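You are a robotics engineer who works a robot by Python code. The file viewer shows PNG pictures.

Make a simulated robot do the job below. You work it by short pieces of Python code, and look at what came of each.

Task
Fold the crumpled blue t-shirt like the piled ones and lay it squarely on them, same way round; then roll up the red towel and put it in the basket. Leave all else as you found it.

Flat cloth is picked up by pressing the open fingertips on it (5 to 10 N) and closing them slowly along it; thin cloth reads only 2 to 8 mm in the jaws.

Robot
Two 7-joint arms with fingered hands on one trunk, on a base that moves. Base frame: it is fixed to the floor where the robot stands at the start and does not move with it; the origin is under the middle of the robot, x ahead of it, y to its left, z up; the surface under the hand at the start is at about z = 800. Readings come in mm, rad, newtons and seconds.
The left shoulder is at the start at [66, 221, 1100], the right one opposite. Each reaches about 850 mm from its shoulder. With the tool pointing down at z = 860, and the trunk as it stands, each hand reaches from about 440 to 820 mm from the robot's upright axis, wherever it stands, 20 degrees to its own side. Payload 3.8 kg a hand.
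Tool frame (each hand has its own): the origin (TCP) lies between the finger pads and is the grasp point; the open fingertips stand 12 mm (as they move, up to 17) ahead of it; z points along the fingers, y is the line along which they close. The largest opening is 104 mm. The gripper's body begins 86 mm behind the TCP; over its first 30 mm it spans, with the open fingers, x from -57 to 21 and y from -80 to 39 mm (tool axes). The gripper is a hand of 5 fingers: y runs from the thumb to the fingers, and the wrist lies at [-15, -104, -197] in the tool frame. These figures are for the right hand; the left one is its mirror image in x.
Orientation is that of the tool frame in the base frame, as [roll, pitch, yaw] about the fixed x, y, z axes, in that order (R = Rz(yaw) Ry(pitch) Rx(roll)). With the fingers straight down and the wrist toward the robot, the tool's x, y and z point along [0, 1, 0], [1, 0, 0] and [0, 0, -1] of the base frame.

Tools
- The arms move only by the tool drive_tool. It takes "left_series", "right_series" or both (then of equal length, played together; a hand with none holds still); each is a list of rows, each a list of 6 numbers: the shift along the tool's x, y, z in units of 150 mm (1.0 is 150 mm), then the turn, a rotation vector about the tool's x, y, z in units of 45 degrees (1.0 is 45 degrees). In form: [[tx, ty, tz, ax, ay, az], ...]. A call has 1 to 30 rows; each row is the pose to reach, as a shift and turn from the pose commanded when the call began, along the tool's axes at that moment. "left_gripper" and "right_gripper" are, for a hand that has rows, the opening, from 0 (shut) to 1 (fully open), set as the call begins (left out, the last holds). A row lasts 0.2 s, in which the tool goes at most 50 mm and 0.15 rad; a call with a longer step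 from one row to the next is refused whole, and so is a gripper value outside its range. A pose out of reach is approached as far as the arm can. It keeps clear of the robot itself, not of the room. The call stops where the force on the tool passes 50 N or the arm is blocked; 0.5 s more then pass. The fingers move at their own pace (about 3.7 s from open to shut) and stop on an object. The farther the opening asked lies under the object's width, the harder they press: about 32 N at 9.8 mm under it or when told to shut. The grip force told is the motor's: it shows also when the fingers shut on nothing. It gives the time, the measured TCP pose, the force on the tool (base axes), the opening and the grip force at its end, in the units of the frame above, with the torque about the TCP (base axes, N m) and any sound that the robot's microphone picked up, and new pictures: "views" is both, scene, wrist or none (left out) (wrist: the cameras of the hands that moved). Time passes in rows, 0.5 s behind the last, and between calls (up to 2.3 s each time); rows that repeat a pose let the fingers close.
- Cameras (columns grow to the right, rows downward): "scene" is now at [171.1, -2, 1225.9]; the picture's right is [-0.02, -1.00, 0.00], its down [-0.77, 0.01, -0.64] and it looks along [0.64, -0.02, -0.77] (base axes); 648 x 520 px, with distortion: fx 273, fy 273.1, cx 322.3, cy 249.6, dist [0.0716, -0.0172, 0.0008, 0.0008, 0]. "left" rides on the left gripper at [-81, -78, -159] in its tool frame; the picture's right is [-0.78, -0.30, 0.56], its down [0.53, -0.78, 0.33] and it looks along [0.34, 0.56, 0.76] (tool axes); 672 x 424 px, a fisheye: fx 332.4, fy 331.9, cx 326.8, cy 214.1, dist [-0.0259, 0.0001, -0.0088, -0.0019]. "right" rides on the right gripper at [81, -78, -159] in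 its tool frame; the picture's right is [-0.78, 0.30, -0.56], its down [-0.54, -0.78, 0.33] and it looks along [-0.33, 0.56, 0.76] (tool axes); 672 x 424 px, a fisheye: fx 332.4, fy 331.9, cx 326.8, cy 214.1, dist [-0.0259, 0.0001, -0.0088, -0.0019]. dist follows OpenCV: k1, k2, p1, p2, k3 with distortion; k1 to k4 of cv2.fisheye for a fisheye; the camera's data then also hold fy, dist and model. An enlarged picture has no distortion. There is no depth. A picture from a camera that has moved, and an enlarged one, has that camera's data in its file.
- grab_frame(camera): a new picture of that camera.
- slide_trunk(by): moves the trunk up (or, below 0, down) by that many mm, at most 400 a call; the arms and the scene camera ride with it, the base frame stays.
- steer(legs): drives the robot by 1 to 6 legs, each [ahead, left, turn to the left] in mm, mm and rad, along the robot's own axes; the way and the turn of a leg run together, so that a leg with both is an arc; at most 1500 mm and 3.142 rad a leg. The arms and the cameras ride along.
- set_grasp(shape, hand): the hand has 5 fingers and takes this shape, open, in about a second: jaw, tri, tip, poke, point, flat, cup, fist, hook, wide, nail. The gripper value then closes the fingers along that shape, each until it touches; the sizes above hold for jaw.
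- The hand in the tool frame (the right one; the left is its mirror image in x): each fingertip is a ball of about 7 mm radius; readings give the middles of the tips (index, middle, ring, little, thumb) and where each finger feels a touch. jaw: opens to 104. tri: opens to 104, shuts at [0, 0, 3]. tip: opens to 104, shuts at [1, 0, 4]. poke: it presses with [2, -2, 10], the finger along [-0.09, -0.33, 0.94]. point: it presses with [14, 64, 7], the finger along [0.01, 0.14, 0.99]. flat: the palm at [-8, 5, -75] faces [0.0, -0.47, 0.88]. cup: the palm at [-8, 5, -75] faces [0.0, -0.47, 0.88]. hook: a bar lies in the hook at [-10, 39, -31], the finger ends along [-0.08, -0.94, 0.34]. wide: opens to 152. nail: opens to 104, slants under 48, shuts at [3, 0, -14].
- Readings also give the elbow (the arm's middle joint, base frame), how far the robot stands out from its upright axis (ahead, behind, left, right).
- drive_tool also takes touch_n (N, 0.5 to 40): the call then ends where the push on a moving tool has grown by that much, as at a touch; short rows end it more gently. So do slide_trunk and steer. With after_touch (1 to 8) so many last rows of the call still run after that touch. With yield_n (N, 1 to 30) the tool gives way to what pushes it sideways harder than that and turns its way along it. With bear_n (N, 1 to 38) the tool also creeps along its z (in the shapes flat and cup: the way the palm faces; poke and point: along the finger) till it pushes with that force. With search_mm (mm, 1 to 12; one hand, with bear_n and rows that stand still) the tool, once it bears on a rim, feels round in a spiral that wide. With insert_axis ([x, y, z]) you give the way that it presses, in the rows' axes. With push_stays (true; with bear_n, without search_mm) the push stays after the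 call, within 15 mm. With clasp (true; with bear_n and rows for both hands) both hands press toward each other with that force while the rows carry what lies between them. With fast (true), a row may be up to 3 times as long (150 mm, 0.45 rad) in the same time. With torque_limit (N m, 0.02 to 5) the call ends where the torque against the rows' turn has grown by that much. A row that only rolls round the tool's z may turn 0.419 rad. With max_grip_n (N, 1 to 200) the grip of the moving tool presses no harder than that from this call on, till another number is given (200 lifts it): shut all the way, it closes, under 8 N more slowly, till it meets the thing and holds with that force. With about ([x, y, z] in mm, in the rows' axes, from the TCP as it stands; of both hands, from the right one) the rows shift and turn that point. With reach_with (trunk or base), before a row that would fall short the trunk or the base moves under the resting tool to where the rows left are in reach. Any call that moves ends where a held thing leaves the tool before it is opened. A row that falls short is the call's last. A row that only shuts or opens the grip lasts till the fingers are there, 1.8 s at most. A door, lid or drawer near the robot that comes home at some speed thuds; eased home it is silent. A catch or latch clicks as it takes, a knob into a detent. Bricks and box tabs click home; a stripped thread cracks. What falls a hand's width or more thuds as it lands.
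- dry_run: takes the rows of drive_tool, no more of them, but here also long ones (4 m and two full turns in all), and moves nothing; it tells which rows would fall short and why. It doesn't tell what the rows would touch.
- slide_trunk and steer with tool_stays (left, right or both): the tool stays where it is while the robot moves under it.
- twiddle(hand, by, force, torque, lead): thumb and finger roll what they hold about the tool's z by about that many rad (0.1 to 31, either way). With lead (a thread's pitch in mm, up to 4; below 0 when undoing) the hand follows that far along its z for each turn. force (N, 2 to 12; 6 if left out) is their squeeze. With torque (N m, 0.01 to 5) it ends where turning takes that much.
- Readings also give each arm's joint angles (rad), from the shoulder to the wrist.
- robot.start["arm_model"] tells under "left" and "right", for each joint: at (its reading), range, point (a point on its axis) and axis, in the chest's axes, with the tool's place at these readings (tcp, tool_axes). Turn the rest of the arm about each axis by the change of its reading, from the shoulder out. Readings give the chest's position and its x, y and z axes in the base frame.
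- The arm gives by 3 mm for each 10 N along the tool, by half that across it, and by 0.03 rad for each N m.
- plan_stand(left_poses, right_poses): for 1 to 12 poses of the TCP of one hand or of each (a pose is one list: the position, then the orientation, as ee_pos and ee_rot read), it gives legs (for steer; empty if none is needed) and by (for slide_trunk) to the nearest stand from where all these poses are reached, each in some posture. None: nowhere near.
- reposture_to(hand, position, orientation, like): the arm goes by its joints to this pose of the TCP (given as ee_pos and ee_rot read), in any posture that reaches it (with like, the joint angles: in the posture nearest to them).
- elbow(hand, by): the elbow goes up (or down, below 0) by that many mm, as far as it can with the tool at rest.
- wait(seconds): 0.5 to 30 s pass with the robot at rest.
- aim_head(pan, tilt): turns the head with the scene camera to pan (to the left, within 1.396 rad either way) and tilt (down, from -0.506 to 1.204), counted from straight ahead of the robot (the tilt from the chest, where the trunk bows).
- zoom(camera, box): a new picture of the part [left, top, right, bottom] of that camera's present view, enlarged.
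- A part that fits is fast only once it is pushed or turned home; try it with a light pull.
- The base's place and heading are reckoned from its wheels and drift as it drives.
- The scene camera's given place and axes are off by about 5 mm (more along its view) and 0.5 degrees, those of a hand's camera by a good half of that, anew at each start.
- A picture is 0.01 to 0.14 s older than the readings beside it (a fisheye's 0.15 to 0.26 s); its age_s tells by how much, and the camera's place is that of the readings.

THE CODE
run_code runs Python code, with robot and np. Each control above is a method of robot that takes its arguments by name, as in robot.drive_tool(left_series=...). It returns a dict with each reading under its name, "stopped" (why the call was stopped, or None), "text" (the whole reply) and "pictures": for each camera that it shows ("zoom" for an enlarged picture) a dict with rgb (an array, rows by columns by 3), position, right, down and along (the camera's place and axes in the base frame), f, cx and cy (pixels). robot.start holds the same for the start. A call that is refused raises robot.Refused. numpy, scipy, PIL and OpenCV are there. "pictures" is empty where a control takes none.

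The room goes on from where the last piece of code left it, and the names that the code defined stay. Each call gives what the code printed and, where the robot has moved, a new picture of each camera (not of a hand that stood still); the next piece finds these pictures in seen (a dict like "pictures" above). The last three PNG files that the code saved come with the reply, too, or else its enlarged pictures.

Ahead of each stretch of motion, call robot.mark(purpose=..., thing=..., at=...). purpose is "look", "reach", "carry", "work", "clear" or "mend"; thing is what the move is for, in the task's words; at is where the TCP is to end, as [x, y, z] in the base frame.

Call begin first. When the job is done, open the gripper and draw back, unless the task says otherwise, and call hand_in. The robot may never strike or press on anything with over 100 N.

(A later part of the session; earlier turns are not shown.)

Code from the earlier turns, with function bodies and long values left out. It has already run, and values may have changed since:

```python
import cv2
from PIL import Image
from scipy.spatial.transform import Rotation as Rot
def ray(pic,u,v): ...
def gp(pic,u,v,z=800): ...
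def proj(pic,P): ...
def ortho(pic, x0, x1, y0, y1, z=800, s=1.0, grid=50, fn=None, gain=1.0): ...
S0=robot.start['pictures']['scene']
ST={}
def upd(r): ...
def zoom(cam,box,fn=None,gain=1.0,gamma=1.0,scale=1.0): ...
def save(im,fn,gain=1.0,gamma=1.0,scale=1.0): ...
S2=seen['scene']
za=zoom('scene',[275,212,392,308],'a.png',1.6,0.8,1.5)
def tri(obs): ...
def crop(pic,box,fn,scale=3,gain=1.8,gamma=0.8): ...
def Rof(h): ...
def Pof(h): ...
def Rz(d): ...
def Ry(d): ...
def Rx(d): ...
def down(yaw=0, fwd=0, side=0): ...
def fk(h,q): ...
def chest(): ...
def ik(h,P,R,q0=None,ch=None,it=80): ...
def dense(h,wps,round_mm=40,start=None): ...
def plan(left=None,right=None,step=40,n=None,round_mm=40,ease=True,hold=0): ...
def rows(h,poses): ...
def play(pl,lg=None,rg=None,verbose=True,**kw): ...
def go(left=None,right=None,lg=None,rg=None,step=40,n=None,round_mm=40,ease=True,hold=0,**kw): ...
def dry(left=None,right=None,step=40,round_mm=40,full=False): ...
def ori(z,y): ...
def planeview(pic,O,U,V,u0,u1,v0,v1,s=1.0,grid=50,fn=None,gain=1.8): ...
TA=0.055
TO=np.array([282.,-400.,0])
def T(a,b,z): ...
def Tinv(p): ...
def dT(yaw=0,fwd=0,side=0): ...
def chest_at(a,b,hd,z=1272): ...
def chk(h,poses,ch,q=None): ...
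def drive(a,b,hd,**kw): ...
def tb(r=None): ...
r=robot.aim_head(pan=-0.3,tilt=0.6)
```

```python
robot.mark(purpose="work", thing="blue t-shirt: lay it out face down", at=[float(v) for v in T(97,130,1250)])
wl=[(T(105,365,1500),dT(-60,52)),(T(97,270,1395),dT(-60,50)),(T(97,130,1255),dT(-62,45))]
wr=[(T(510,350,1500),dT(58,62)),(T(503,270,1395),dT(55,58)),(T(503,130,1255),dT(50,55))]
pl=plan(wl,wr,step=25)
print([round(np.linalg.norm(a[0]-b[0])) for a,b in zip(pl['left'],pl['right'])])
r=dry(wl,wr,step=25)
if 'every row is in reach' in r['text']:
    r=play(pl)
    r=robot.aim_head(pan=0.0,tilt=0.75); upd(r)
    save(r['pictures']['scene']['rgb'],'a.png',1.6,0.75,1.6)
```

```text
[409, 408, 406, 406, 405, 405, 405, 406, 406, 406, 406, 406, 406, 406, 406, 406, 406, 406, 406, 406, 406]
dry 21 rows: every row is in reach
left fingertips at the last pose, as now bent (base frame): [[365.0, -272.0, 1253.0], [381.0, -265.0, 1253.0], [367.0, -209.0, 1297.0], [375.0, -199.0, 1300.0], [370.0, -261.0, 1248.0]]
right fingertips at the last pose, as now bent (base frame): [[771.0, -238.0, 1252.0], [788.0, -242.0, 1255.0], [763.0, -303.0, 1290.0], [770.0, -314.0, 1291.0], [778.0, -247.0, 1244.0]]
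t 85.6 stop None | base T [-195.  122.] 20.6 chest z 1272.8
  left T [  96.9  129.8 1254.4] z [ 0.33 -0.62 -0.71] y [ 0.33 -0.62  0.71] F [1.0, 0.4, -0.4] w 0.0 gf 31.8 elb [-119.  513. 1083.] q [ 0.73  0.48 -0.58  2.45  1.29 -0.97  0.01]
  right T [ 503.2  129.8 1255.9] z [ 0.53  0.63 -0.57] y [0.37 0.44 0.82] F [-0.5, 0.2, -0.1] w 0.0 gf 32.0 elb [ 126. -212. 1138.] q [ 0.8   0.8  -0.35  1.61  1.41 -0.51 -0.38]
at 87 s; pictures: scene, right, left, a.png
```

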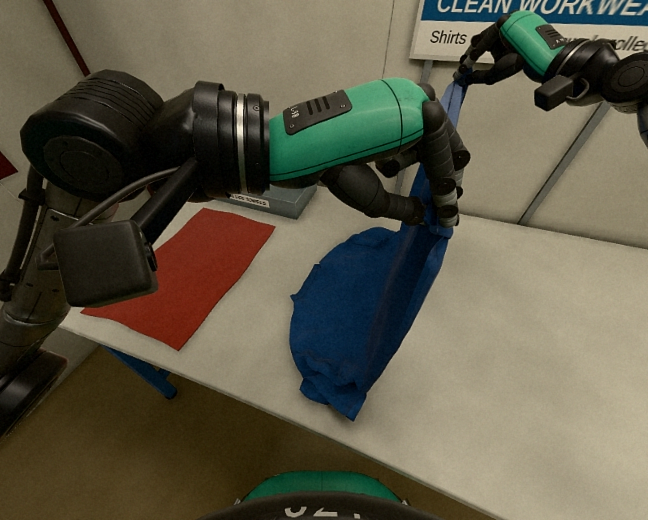

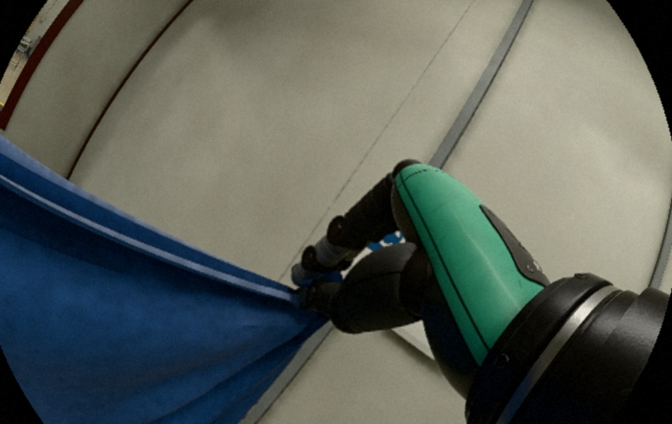

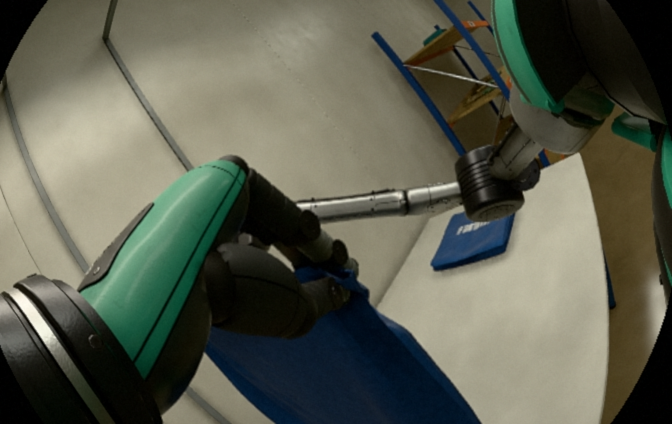

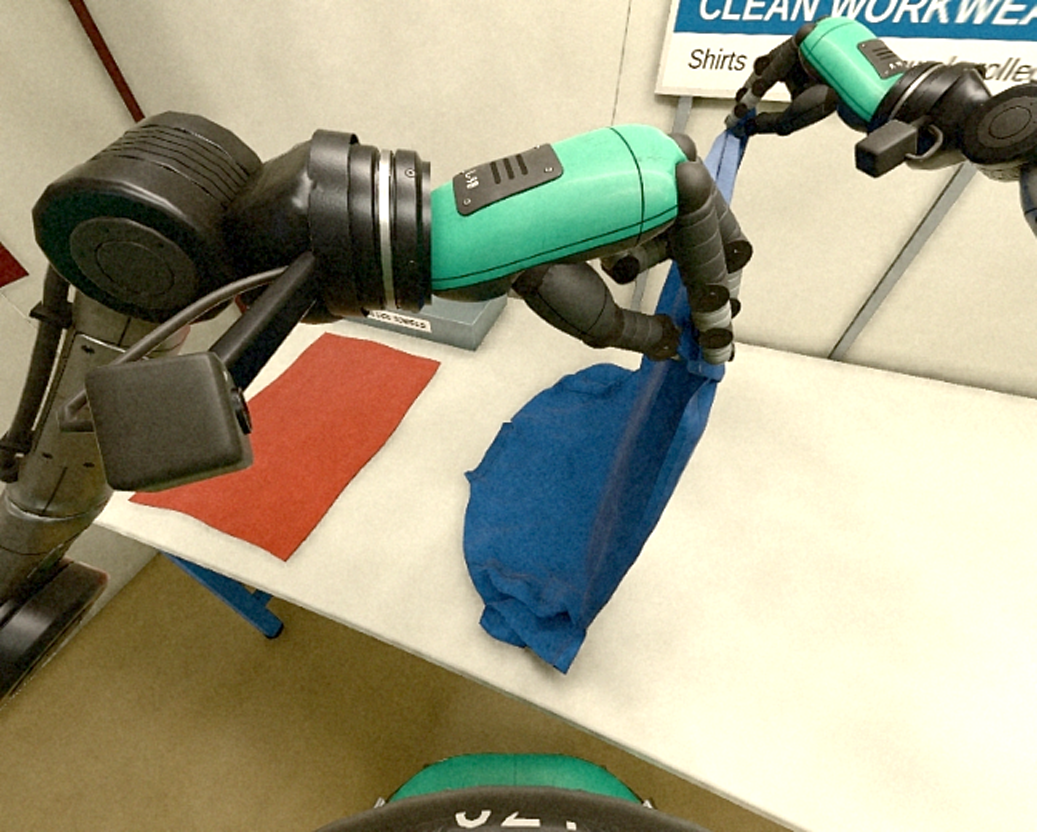

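```python
robot.mark(purpose="work", thing="blue t-shirt: lay it out face down", at=[float(v) for v in T(95,-400,850)])
r=drive(-203,-110,20.6)
if not r['stopped']:
    b=Tinv(Pof('left'))[1]
    wl=[(T(97,b-110,1020),dT(-70,35))]; wr=[(T(503,b-110,1020),dT(40,45))]
    r=dry(wl,wr,step=25)
    if 'every row is in reach' in r['text']:
        r=go(wl,wr,step=25)
save(robot.grab_frame(camera='scene')['pictures']['scene']['rgb'],'a.png',1.6,0.75,1.6)
```

```text
t 89.4 stop None | base T [-205. -113.] 20.3 chest z 1272.7
  left T [  90.8 -102.2 1254.6] z [ 0.33 -0.63 -0.71] y [ 0.33 -0.62  0.71] F [0.9, 0.4, -0.4] w 0.0 gf 31.9 elb [-125.  280. 1083.] q [ 0.73  0.48 -0.58  2.45  1.29 -0.97  0.01]
  right T [ 496.9 -102.6 1254.6] z [ 0.53  0.62 -0.58] y [0.37 0.44 0.82] F [-0.4, 0.3, -0.2] w 0.0 gf 32.6 elb [ 119. -446. 1138.] q [ 0.8   0.8  -0.35  1.61  1.41 -0.51 -0.38]
dry 13 rows: every row is in reach
left fingertips at the last pose, as now bent (base frame): [[383.0, -614.0, 1017.0], [399.0, -609.0, 1017.0], [397.0, -560.0, 1071.0], [406.0, -552.0, 1074.0], [389.0, -603.0, 1014.0]]
right fingertips at the last pose, as now bent (base frame): [[790.0, -580.0, 1017.0], [806.0, -586.0, 1019.0], [777.0, -637.0, 1064.0], [781.0, -650.0, 1066.0], [794.0, -591.0, 1010.0]]
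t 93.3 stop None | base T [-205. -113.] 20.3 chest z 1272.8
  left T [  96.  -213.2 1019.4] z [ 0.2  -0.54 -0.82] y [ 0.28 -0.77  0.57] F [0.5, 0.6, -0.5] w 0.0 gf 32.0 elb [-157.  222. 1025.] q [ 0.5   0.36 -1.1   2.11  1.02 -0.74 -0.39]
  right T [ 503.2 -213.4 1020.5] z [ 0.54  0.46 -0.71] y [0.54 0.45 0.71] F [-0.4, 0.1, -0.3] w 0.0 gf 32.2 elb [  40. -476. 1076.] q [ 0.3   0.78 -0.16  1.5   1.69 -0.36 -0.89]
at 94 s; pictures: scene, right, left, a.png
```

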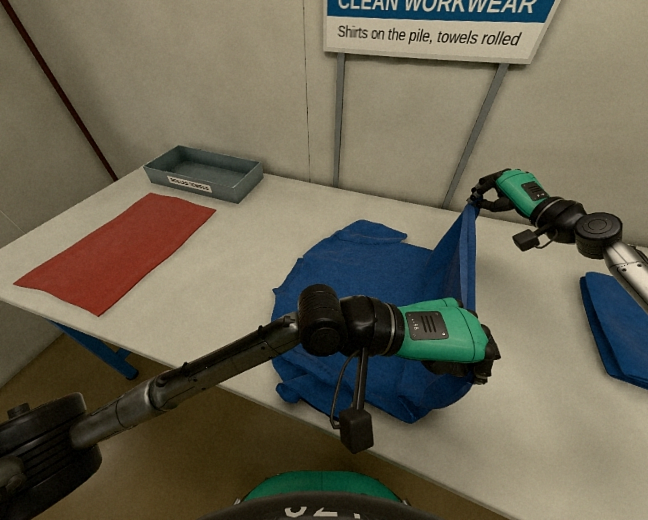

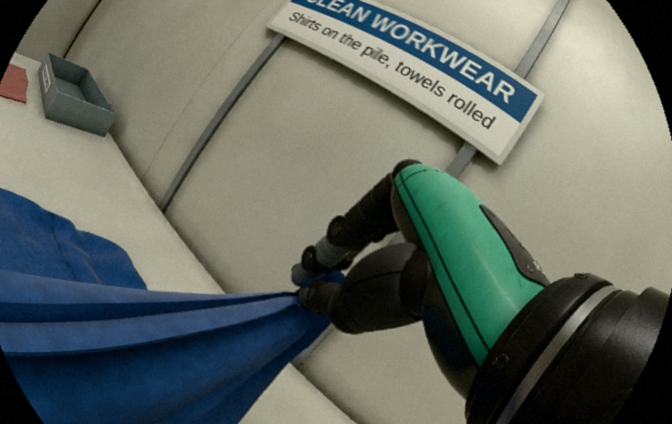

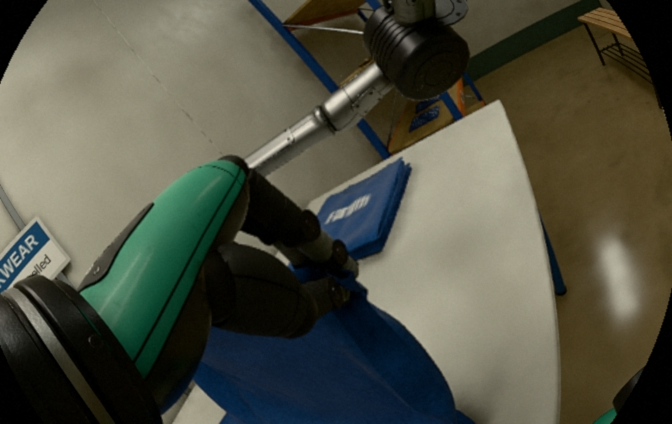

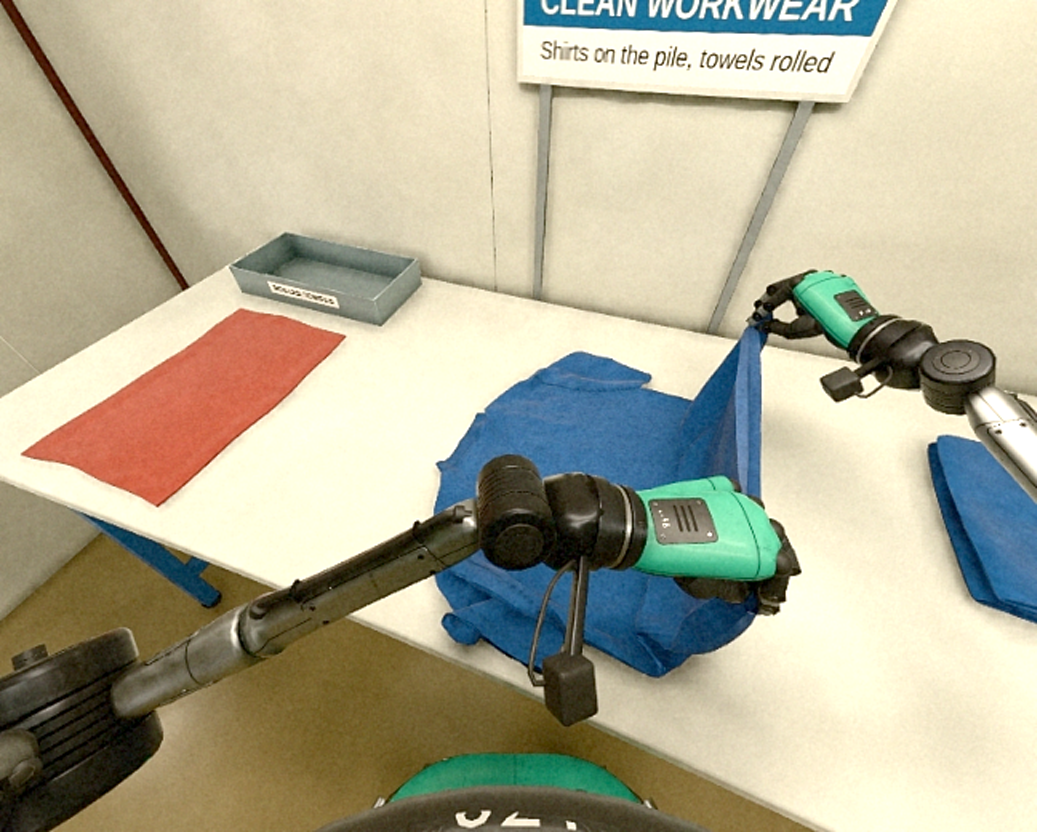

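```python
r=drive(-205,-245,20.3)
if not r['stopped']:
    b=Tinv(Pof('left'))[1]
    wl=[(T(96,b-45,900),dT(-78,18)),(T(95,b-85,828),dT(-82,8))]; wr=[(T(503,b-45,900),dT(45,35)),(T(504,b-85,830),dT(45,28))]
    r=dry(wl,wr,step=22)
    if 'every row is in reach' in r['text']:
        r=go(wl,wr,step=22)
def orthoT(pic,a0,a1,b0,b1,z=803,s=1.0,grid=50,fn=None,gain=1.8):
    # up = +a, left = +b ; labels across are -b
    return planeview(pic,T(0,0,z),-Rz(np.degrees(TA))[:,1],Rz(np.degrees(TA))[:,0],-b1,-b0,a0,a1,s,grid,fn,gain)
S=robot.grab_frame(camera='scene')['pictures']['scene']
save(S['rgb'],'a.png',1.6,0.75,1.6)
orthoT(S,-100,800,-600,400,fn='b.png')
```

```text
t 95.7 stop None | base T [-199. -244.] 20.5 chest z 1272.7
  left T [  98.1 -345.8 1019.7] z [ 0.2  -0.54 -0.82] y [ 0.28 -0.77  0.57] F [0.5, 0.5, -0.2] w 0.0 gf 32.3 elb [-157.   90. 1025.] q [ 0.5   0.36 -1.1   2.11  1.02 -0.74 -0.39]
  right T [ 504.2 -344.1 1020.1] z [ 0.54  0.46 -0.7 ] y [0.54 0.45 0.71] F [-0.3, -0.2, -0.3] w 0.0 gf 32.0 elb [  43. -607. 1076.] q [ 0.29  0.79 -0.16  1.5   1.69 -0.36 -0.89]
dry 12 rows: every row is in reach
left fingertips at the last pose, as now bent (base frame): [[392.0, -827.0, 825.0], [409.0, -825.0, 824.0], [422.0, -805.0, 892.0], [433.0, -801.0, 897.0], [400.0, -817.0, 825.0]]
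right fingertips at the last pose, as now bent (base frame): [[802.0, -797.0, 828.0], [819.0, -802.0, 828.0], [804.0, -844.0, 887.0], [810.0, -855.0, 891.0], [806.0, -810.0, 822.0]]
t 99.2 stop None | base T [-199. -244.] 20.6 chest z 1272.8
  left T [  95.1 -429.5  828.5] z [ 0.02 -0.14 -0.99] y [ 0.14 -0.98  0.14] F [0.3, 0.6, 0.8] w 0.0 gf 32.1 elb [ -77.  -16. 1043.] q [ 0.68 -0.07 -1.49  1.4   0.97 -0.81 -0.48]
  right T [ 503.2 -429.5  831.2] z [ 0.33  0.33 -0.88] y [0.62 0.63 0.47] F [0.2, 0.1, 0.2] w 0.0 gf 31.6 elb [  74. -554. 1066.] q [ 0.47  0.61 -0.11  0.79  1.82 -0.76 -1.49]
at 100 s; pictures: scene, right, left, a.png, b.png
```

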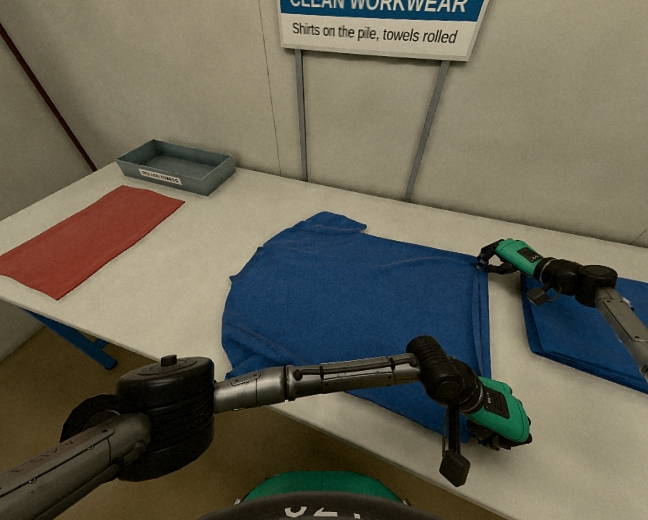

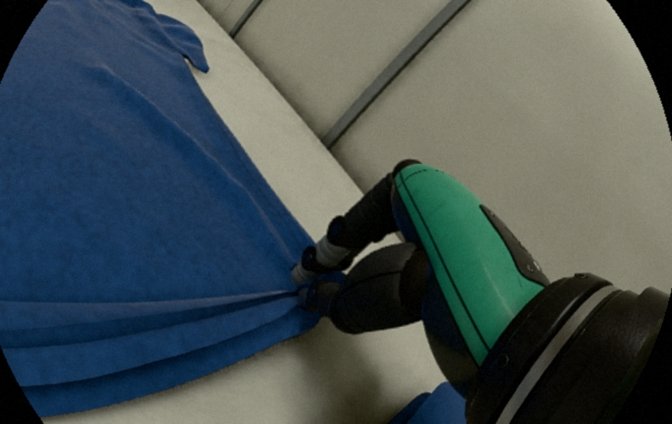

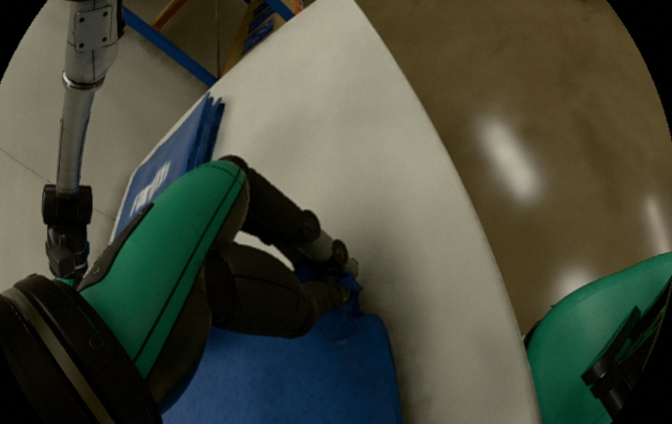

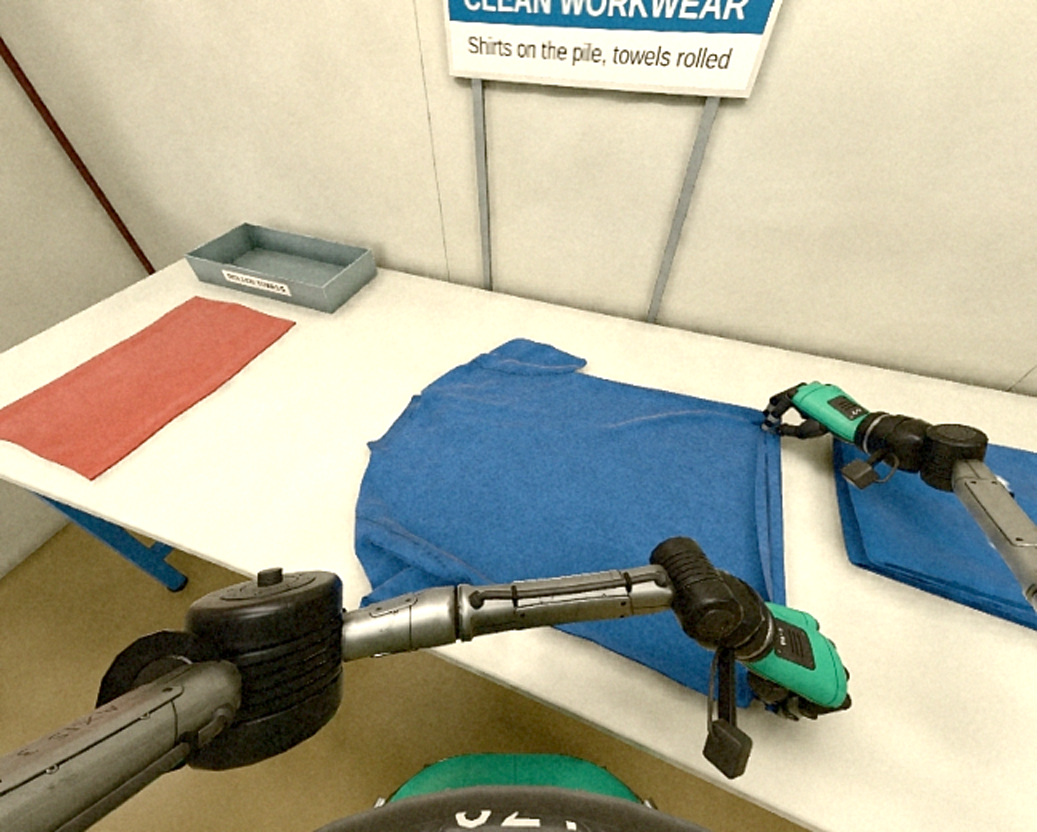

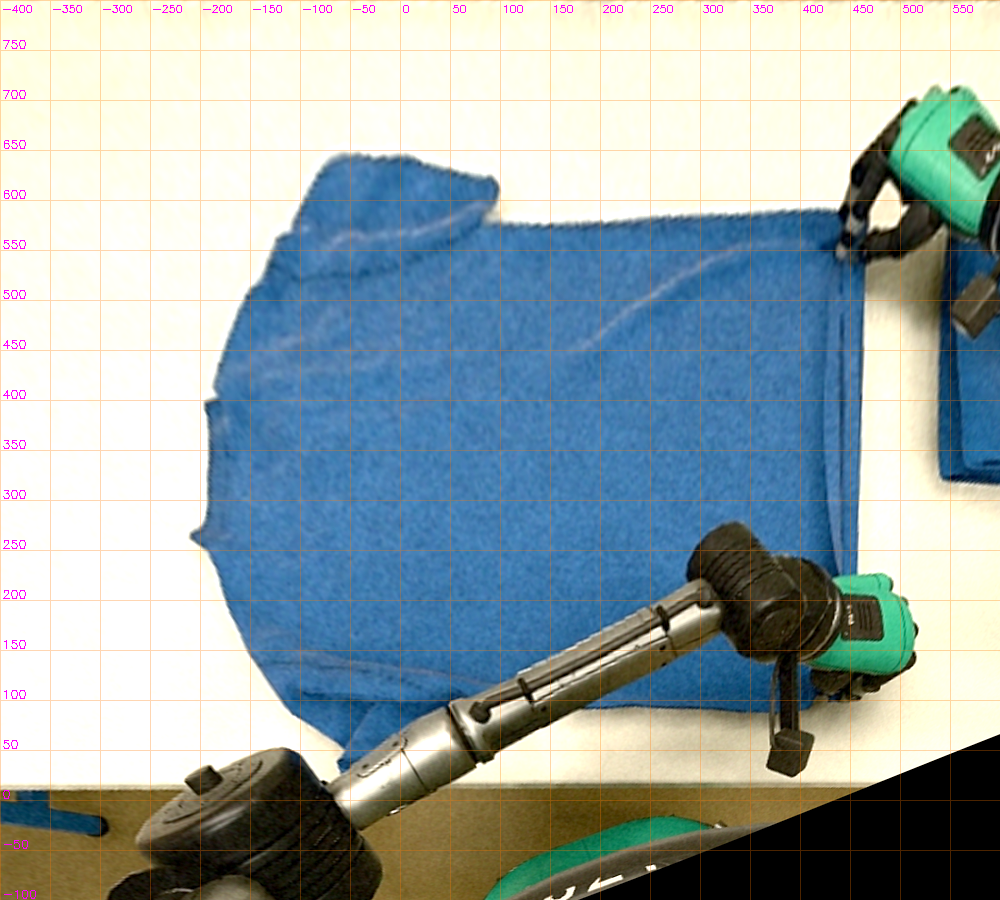

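```python
def tips(h): return (Rof(h)@np.array(ST[h+'_fingertips']).T).T+Pof(h)
def marked(pic,pts,fn,gain=2.0,gamma=0.75,scale=1.5,col=(255,0,0)):
    im=np.clip(255*(pic['rgb'].astype(float)*gain/255)**gamma,0,255).astype(np.uint8)
    im=cv2.resize(im,None,fx=scale,fy=scale,interpolation=cv2.INTER_CUBIC)
    uv=proj(pic,pts)*scale
    for u,v in uv: cv2.circle(im,(int(u),int(v)),3,col,-1)
    Image.fromarray(im).save(fn); return uv
z1_=zoom('scene',[445,225,535,297]); print(marked(z1_,tips('right')[[0,1,4]],'a.png'))
z2_=zoom('scene',[445,390,535,462]); print(marked(z2_,tips('left')[[0,1,4]],'b.png'))
z3_=zoom('right',[180,160,440,420]); print(marked(z3_,tips('right')[[0,1,4]],'c.png',scale=1.3))
```

```text
[[337.20967077 511.62701612]
 [361.48120924 470.02272414]
 [388.3082612  531.75975523]]
[[438.89851221 629.00874174]
 [418.19033702 512.82494016]
 [373.64040443 546.74540625]]
[[446.92691433 322.4223986 ]
 [506.17955104 333.71596642]
 [475.16245486 390.04502964]]
at 100 s; pictures: a.png, b.png, c.png
```

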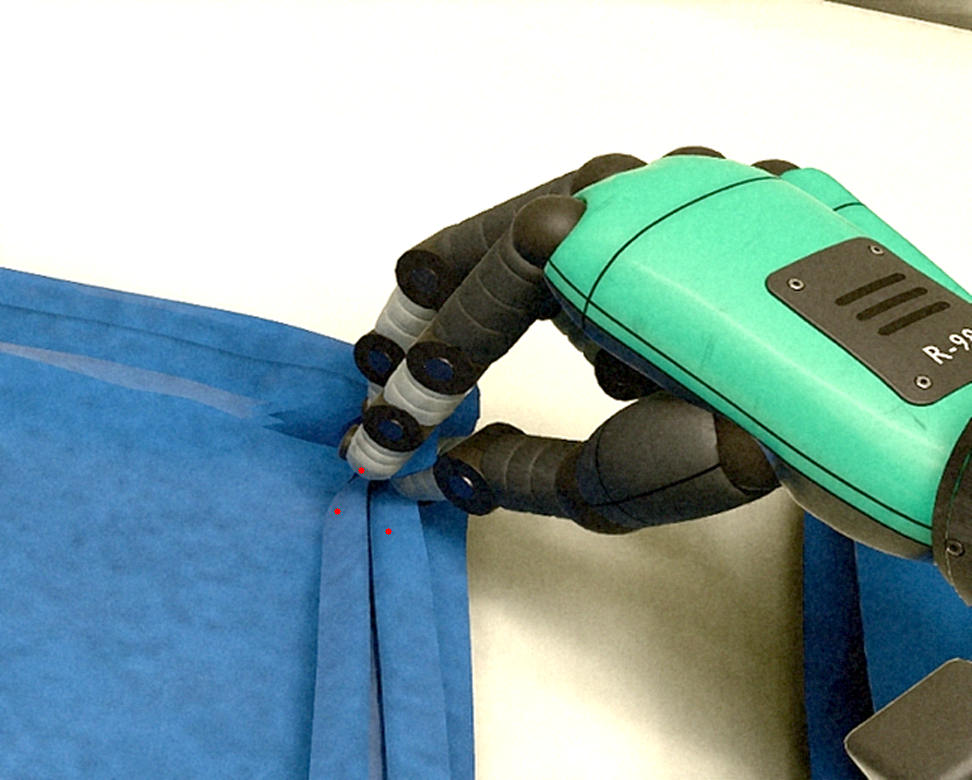

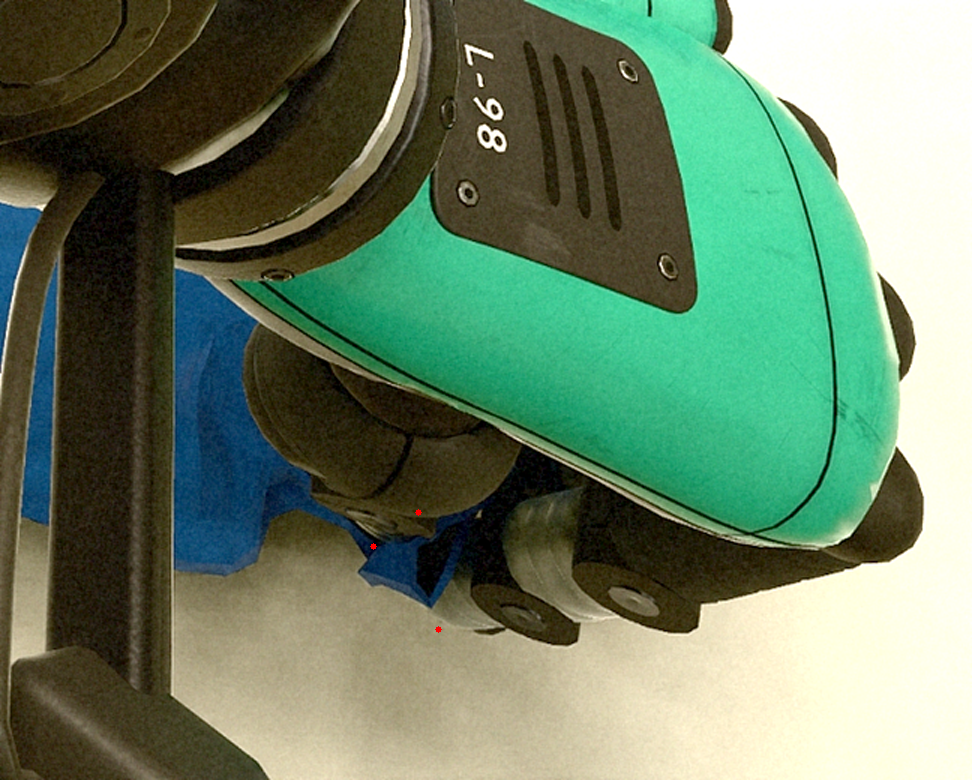

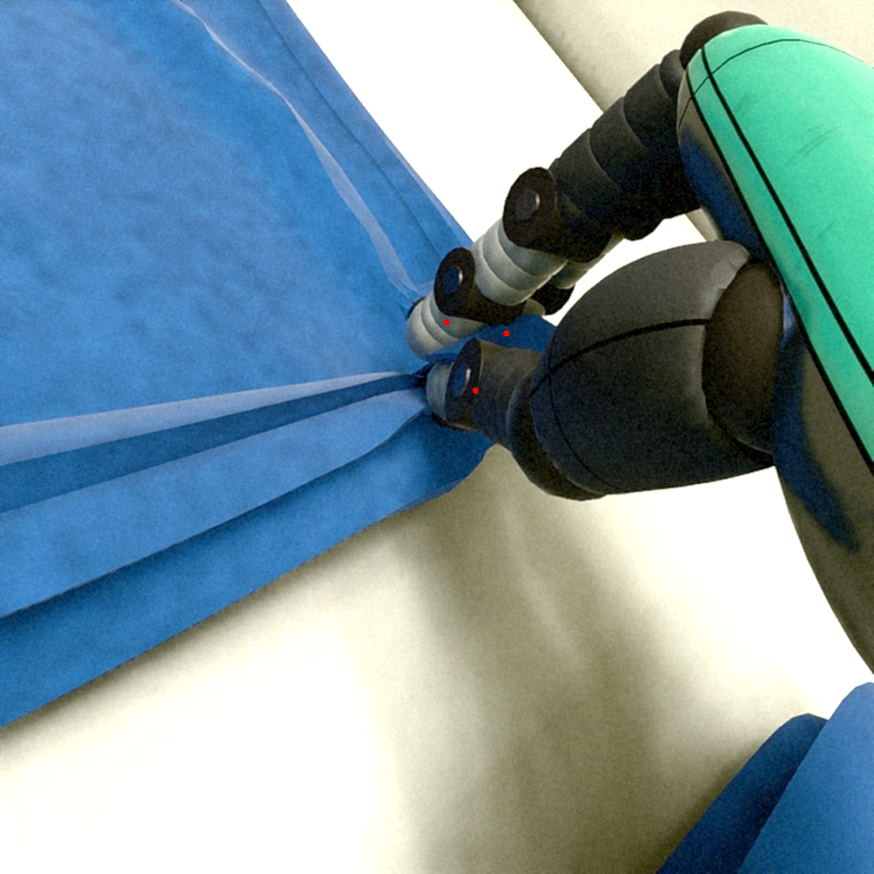

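```python
from scipy.optimize import least_squares
CAL=[(z1_,368/1.5,458/1.5,tips('right')[0]),(z1_,408/1.5,487/1.5,tips('right')[4]),(z2_,455/1.5,600/1.5,tips('left')[0]),
     (za,373/1.5,742/1.5,np.array([509,-357,803.])),(za,268/1.5,688/1.5,np.array([526,-320,803.]))]
CX=np.zeros(6)
def fix(pic,x=None):
    x=CX if x is None else x
    if pic.get('fixed'): return pic
    A=np.stack([pic['right'],pic['down'],pic['along']],1); B=A@Rot.from_rotvec(x[:3]).as_matrix()
    p=dict(pic); p['right'],p['down'],p['along']=B.T; p['position']=np.array(pic['position'])+A@x[3:]; p['fixed']=True
    return p
def calib():
    global CX
    def res(x):
        o=[]
        for pic,u,v,P in CAL:
            p=fix(pic,x); d=ray(p,u,v); w=P-p['position']; o+=list((w-d*(w@d))/3)
        return np.r_[o,x[:3]/0.012,x[3:]/6]
    s=least_squares(res,np.zeros(6)); CX=s.x; print(CX.round(4),(res(CX)[:-6].reshape(-1,3)*3).round(1))
calib()
robot.mark(purpose="clear", thing="blue t-shirt", at=[float(v) for v in T(80,-440,900)])
r=go([(T(93,-434,820),dT(-84,4))],[(T(505,-436,824),dT(45,24))],n=2,ease=False,verbose=False)
r=go([(T(93,-434,820),None)],[(T(505,-436,824),None)],lg=0.3,rg=0.3,n=4,ease=False,verbose=False)
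r=go([(T(90,-436,900),None)],[(T(503,-438,905),dT(45,28))],lg=0.5,rg=0.5,step=25)
S=fix(robot.grab_frame(camera='scene')['pictures']['scene'])
orthoT(S,-100,800,-600,400,fn='a.png')
```

```text
[-0.0143 -0.0058 -0.0066 -0.8938  4.1115  2.6752] [[-1.2 -0.1 -1.2]
 [ 0.4 -1.8  1.1]
 [ 3.6  1.6  0.7]
 [-1.2 -0.2 -0.8]
 [-1.7  1.6 -0.9]]
t 104.2 stop None | base T [-199. -244.] 20.5 chest z 1272.5
  left T [  89.9 -435.8  900.1] z [ 0.01 -0.07 -1.  ] y [ 0.1  -0.99  0.07] F [0.1, 0.6, 0.1] w 51.3 gf 0.1 elb [ -37.  -14. 1082.] q [ 0.88 -0.12 -1.52  1.53  1.03 -0.96 -0.29]
  right T [ 502.7 -438.   905. ] z [ 0.33  0.33 -0.88] y [0.63 0.62 0.47] F [0.2, 0.3, 0.2] w 51.3 gf 0.0 elb [  58. -600. 1084.] q [ 0.38  0.78 -0.16  1.1   1.79 -0.71 -1.18]
at 104 s; pictures: scene, right, left, a.png
```

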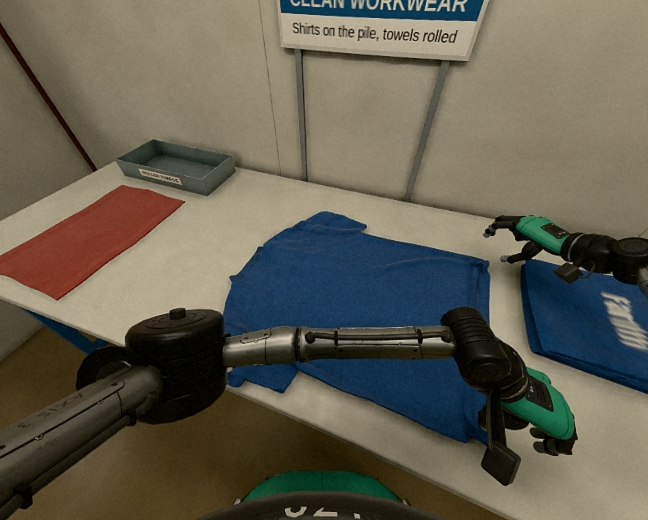

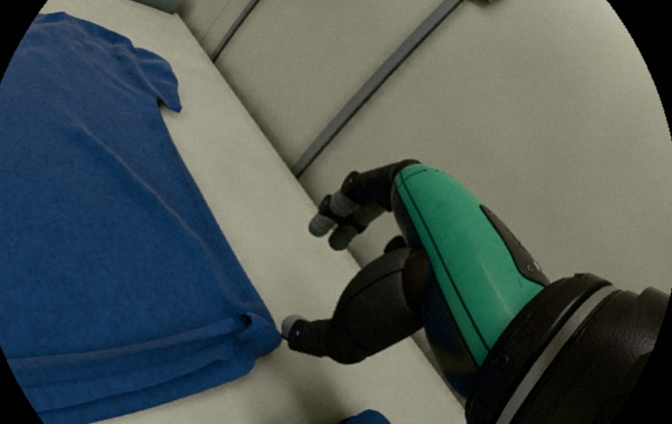

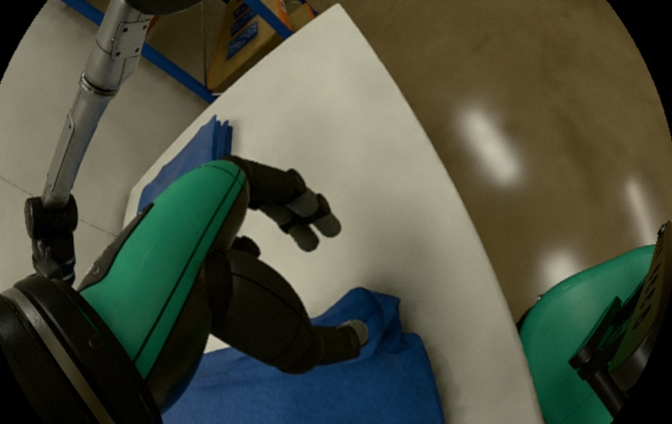

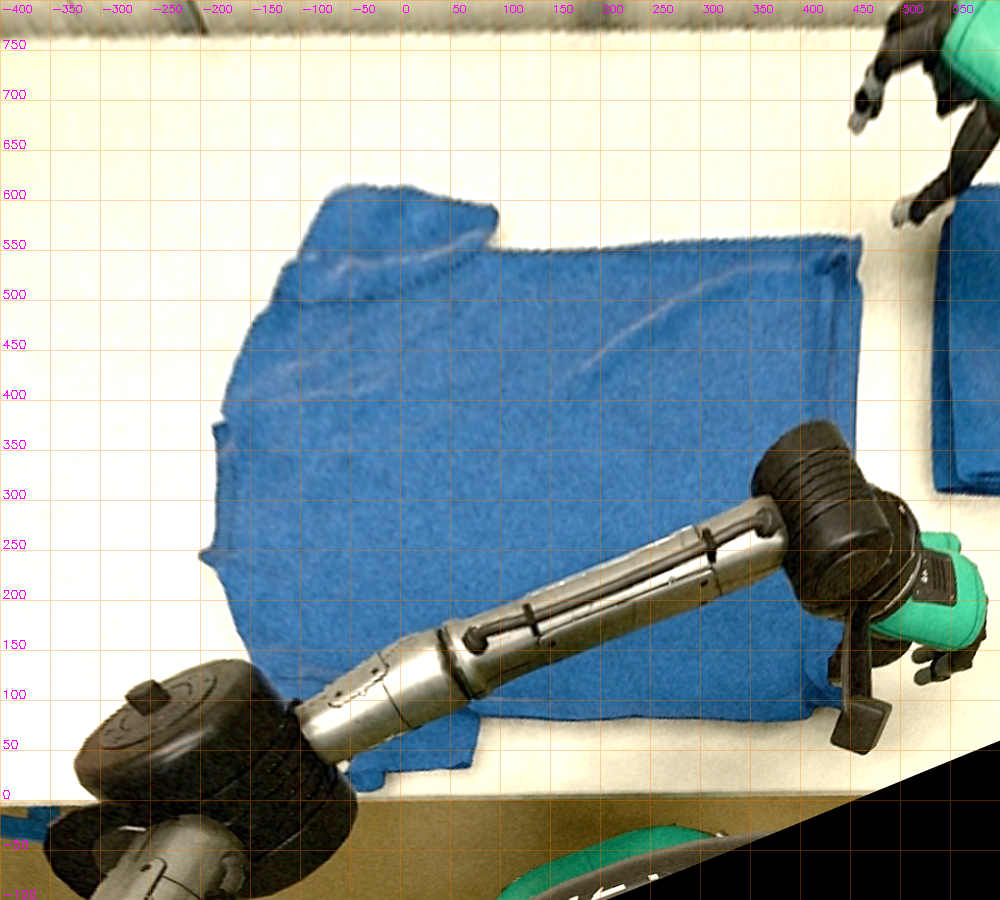

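```python
robot.mark(purpose="reach", thing="near sleeve and near hem corner of the blue t-shirt", at=[float(v) for v in T(110,170,960)])
wl=[(T(110,-200,960),dT(-55,0)),(T(75,200,960),dT(5,0))]; wr=[(T(420,-440,960),dT(40,10)),(T(315,-400,960),dT(35,0))]
r=dry(wl,wr)
r=go(wl,wr,step=42)
r=drive(-290,-150,0)
S=fix(r['pictures']['scene'])
orthoT(S,-100,800,-600,400,fn='a.png')
```

```text
dry 19 rows: every row is in reach
left fingertips at the last pose, as now bent (base frame): [[380.0, -201.0, 955.0], [378.0, -184.0, 955.0], [336.0, -173.0, 1015.0], [333.0, -162.0, 1022.0], [313.0, -201.0, 957.0]]
right fingertips at the last pose, as now bent (base frame): [[639.0, -755.0, 956.0], [650.0, -769.0, 956.0], [628.0, -807.0, 1015.0], [634.0, -816.0, 1022.0], [592.0, -804.0, 957.0]]
t 108.3 stop None | base T [-199. -244.] 20.5 chest z 1272.5
  left T [ 75.8 200.7 959.8] z [-0.01 -0.   -1.  ] y [ 1.    0.09 -0.01] F [0.1, 0.4, 0.0] w 51.3 gf 0.1 elb [-338.  252. 1262.] q [ 0.66  1.58 -0.99  2.14  1.06 -0.68  0.52]
  right T [ 315.1 -399.5  959.1] z [ 0.01 -0.   -1.  ] y [0.82 0.58 0.01] F [0.3, -0.2, -0.3] w 51.3 gf 0.0 elb [  21. -707. 1235.] q [-0.04  1.48 -0.24  2.09  1.06 -0.74  0.44]
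t 110.3 stop None | base T [-293. -154.] -0.9 chest z 1272.8
  left T [125.1 163.3 959.2] z [ 0. -0. -1.] y [ 0.96 -0.28  0.  ] F [-0.2, -0.1, 0.0] w 51.3 gf 0.1 elb [-242.  360. 1263.] q [ 0.66  1.58 -0.99  2.14  1.05 -0.66  0.52]
  right T [ 133.4 -482.4  959.8] z [ 0.01 -0.   -1.  ] y [0.97 0.25 0.01] F [0.0, 0.1, 0.0] w 51.3 gf 0.1 elb [-252. -665. 1235.] q [-0.04  1.48 -0.24  2.09  1.06 -0.74  0.44]
at 110 s; pictures: scene, right, left, a.png
```

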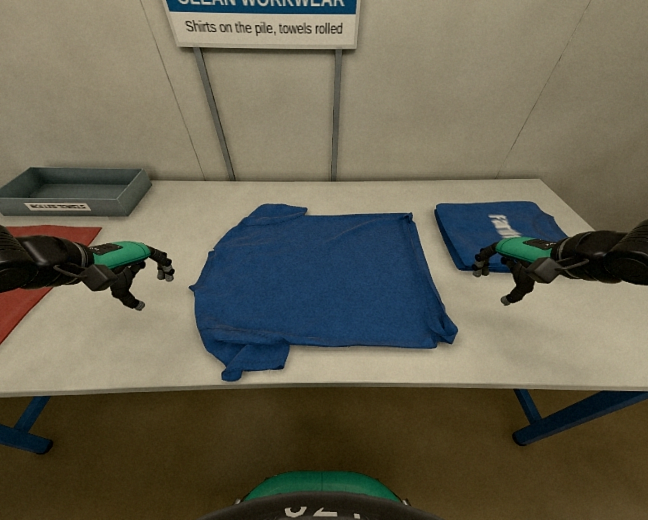

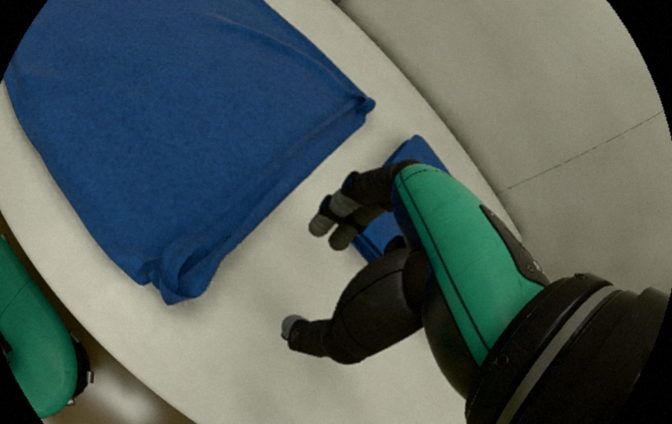

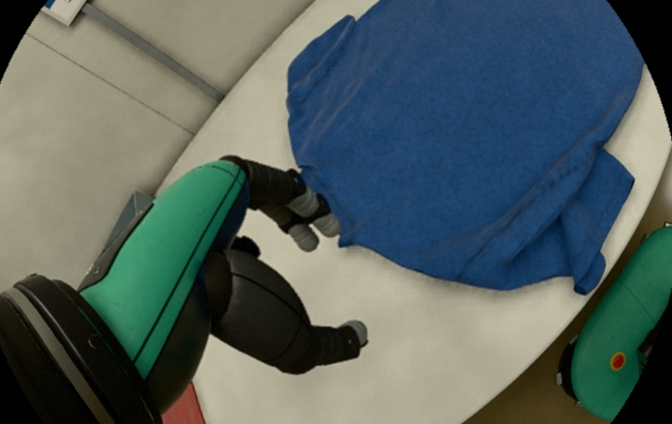

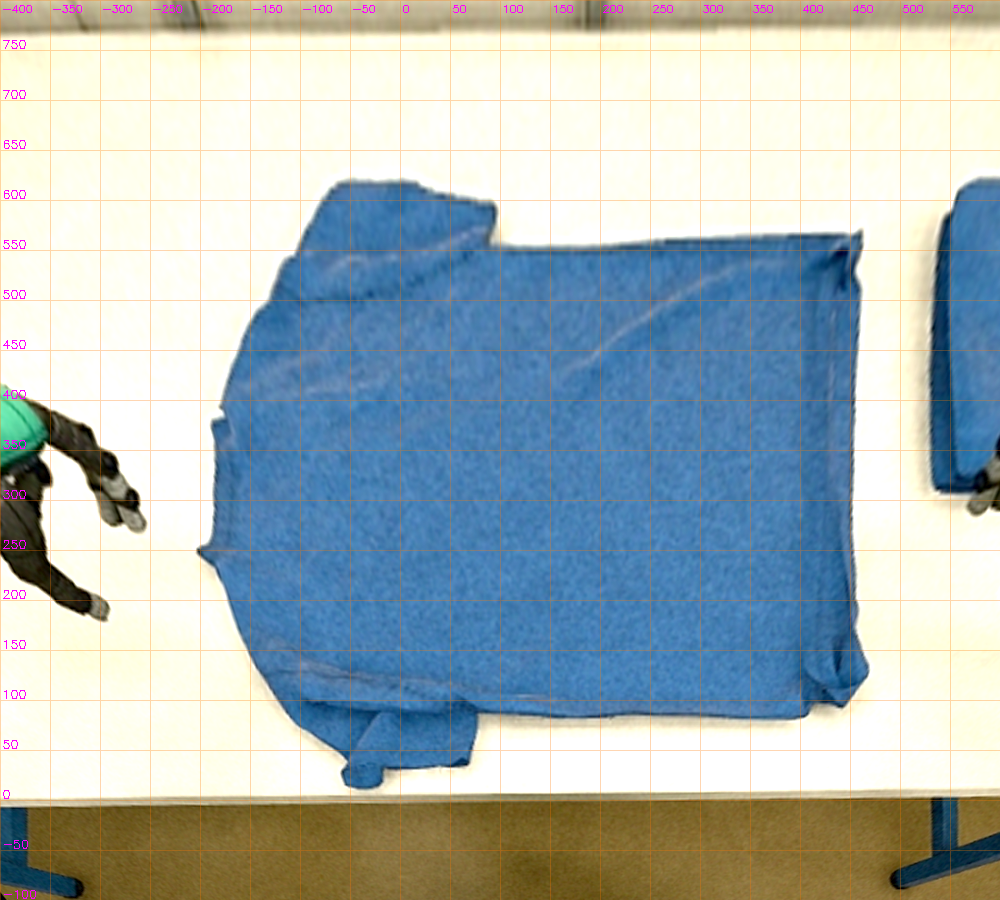

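```python
def zT(cam,a0,a1,b0,b1,z=803,pic=None):
    pic=pic or robot.grab_frame(camera=cam)['pictures'][cam]
    pf=fix(pic) if cam=='scene' else pic
    uv=proj(pf,[T(a,b,z) for a in(a0,(a0+a1)/2,a1) for b in(b0,(b0+b1)/2,b1)])
    H,W=pic['rgb'].shape[:2]
    box=[max(0,uv[:,0].min()-3),max(0,uv[:,1].min()-3),min(W,uv[:,0].max()+3),min(H,uv[:,1].max()+3)]
    p=zoom(cam,box); return fix(p) if cam=='scene' else p
def look(cam,a0,a1,b0,b1,z=803,s=3,grid=20,fn=None,gain=2.2):
    p=zT(cam,a0,a1,b0,b1,z); return p,orthoT(p,a0,a1,b0,b1,z,s,grid,fn,gain)
p1,i1=look('scene',-20,200,-120,180,s=3.2)
p2,i2=look('left',-20,200,-120,180,s=3.2)
Image.fromarray(np.vstack([i1,i2])).save('a.png')
p3,i3=look('scene',50,220,-500,-340,s=4)
p4,i4=look('right',50,220,-500,-340,s=4)
Image.fromarray(np.hstack([i3,i4])).save('b.png')
p5,i5=look('scene',420,660,-140,200,s=3,fn='c.png')
```

```text
at 110 s; pictures: a.png, b.png, c.png
```

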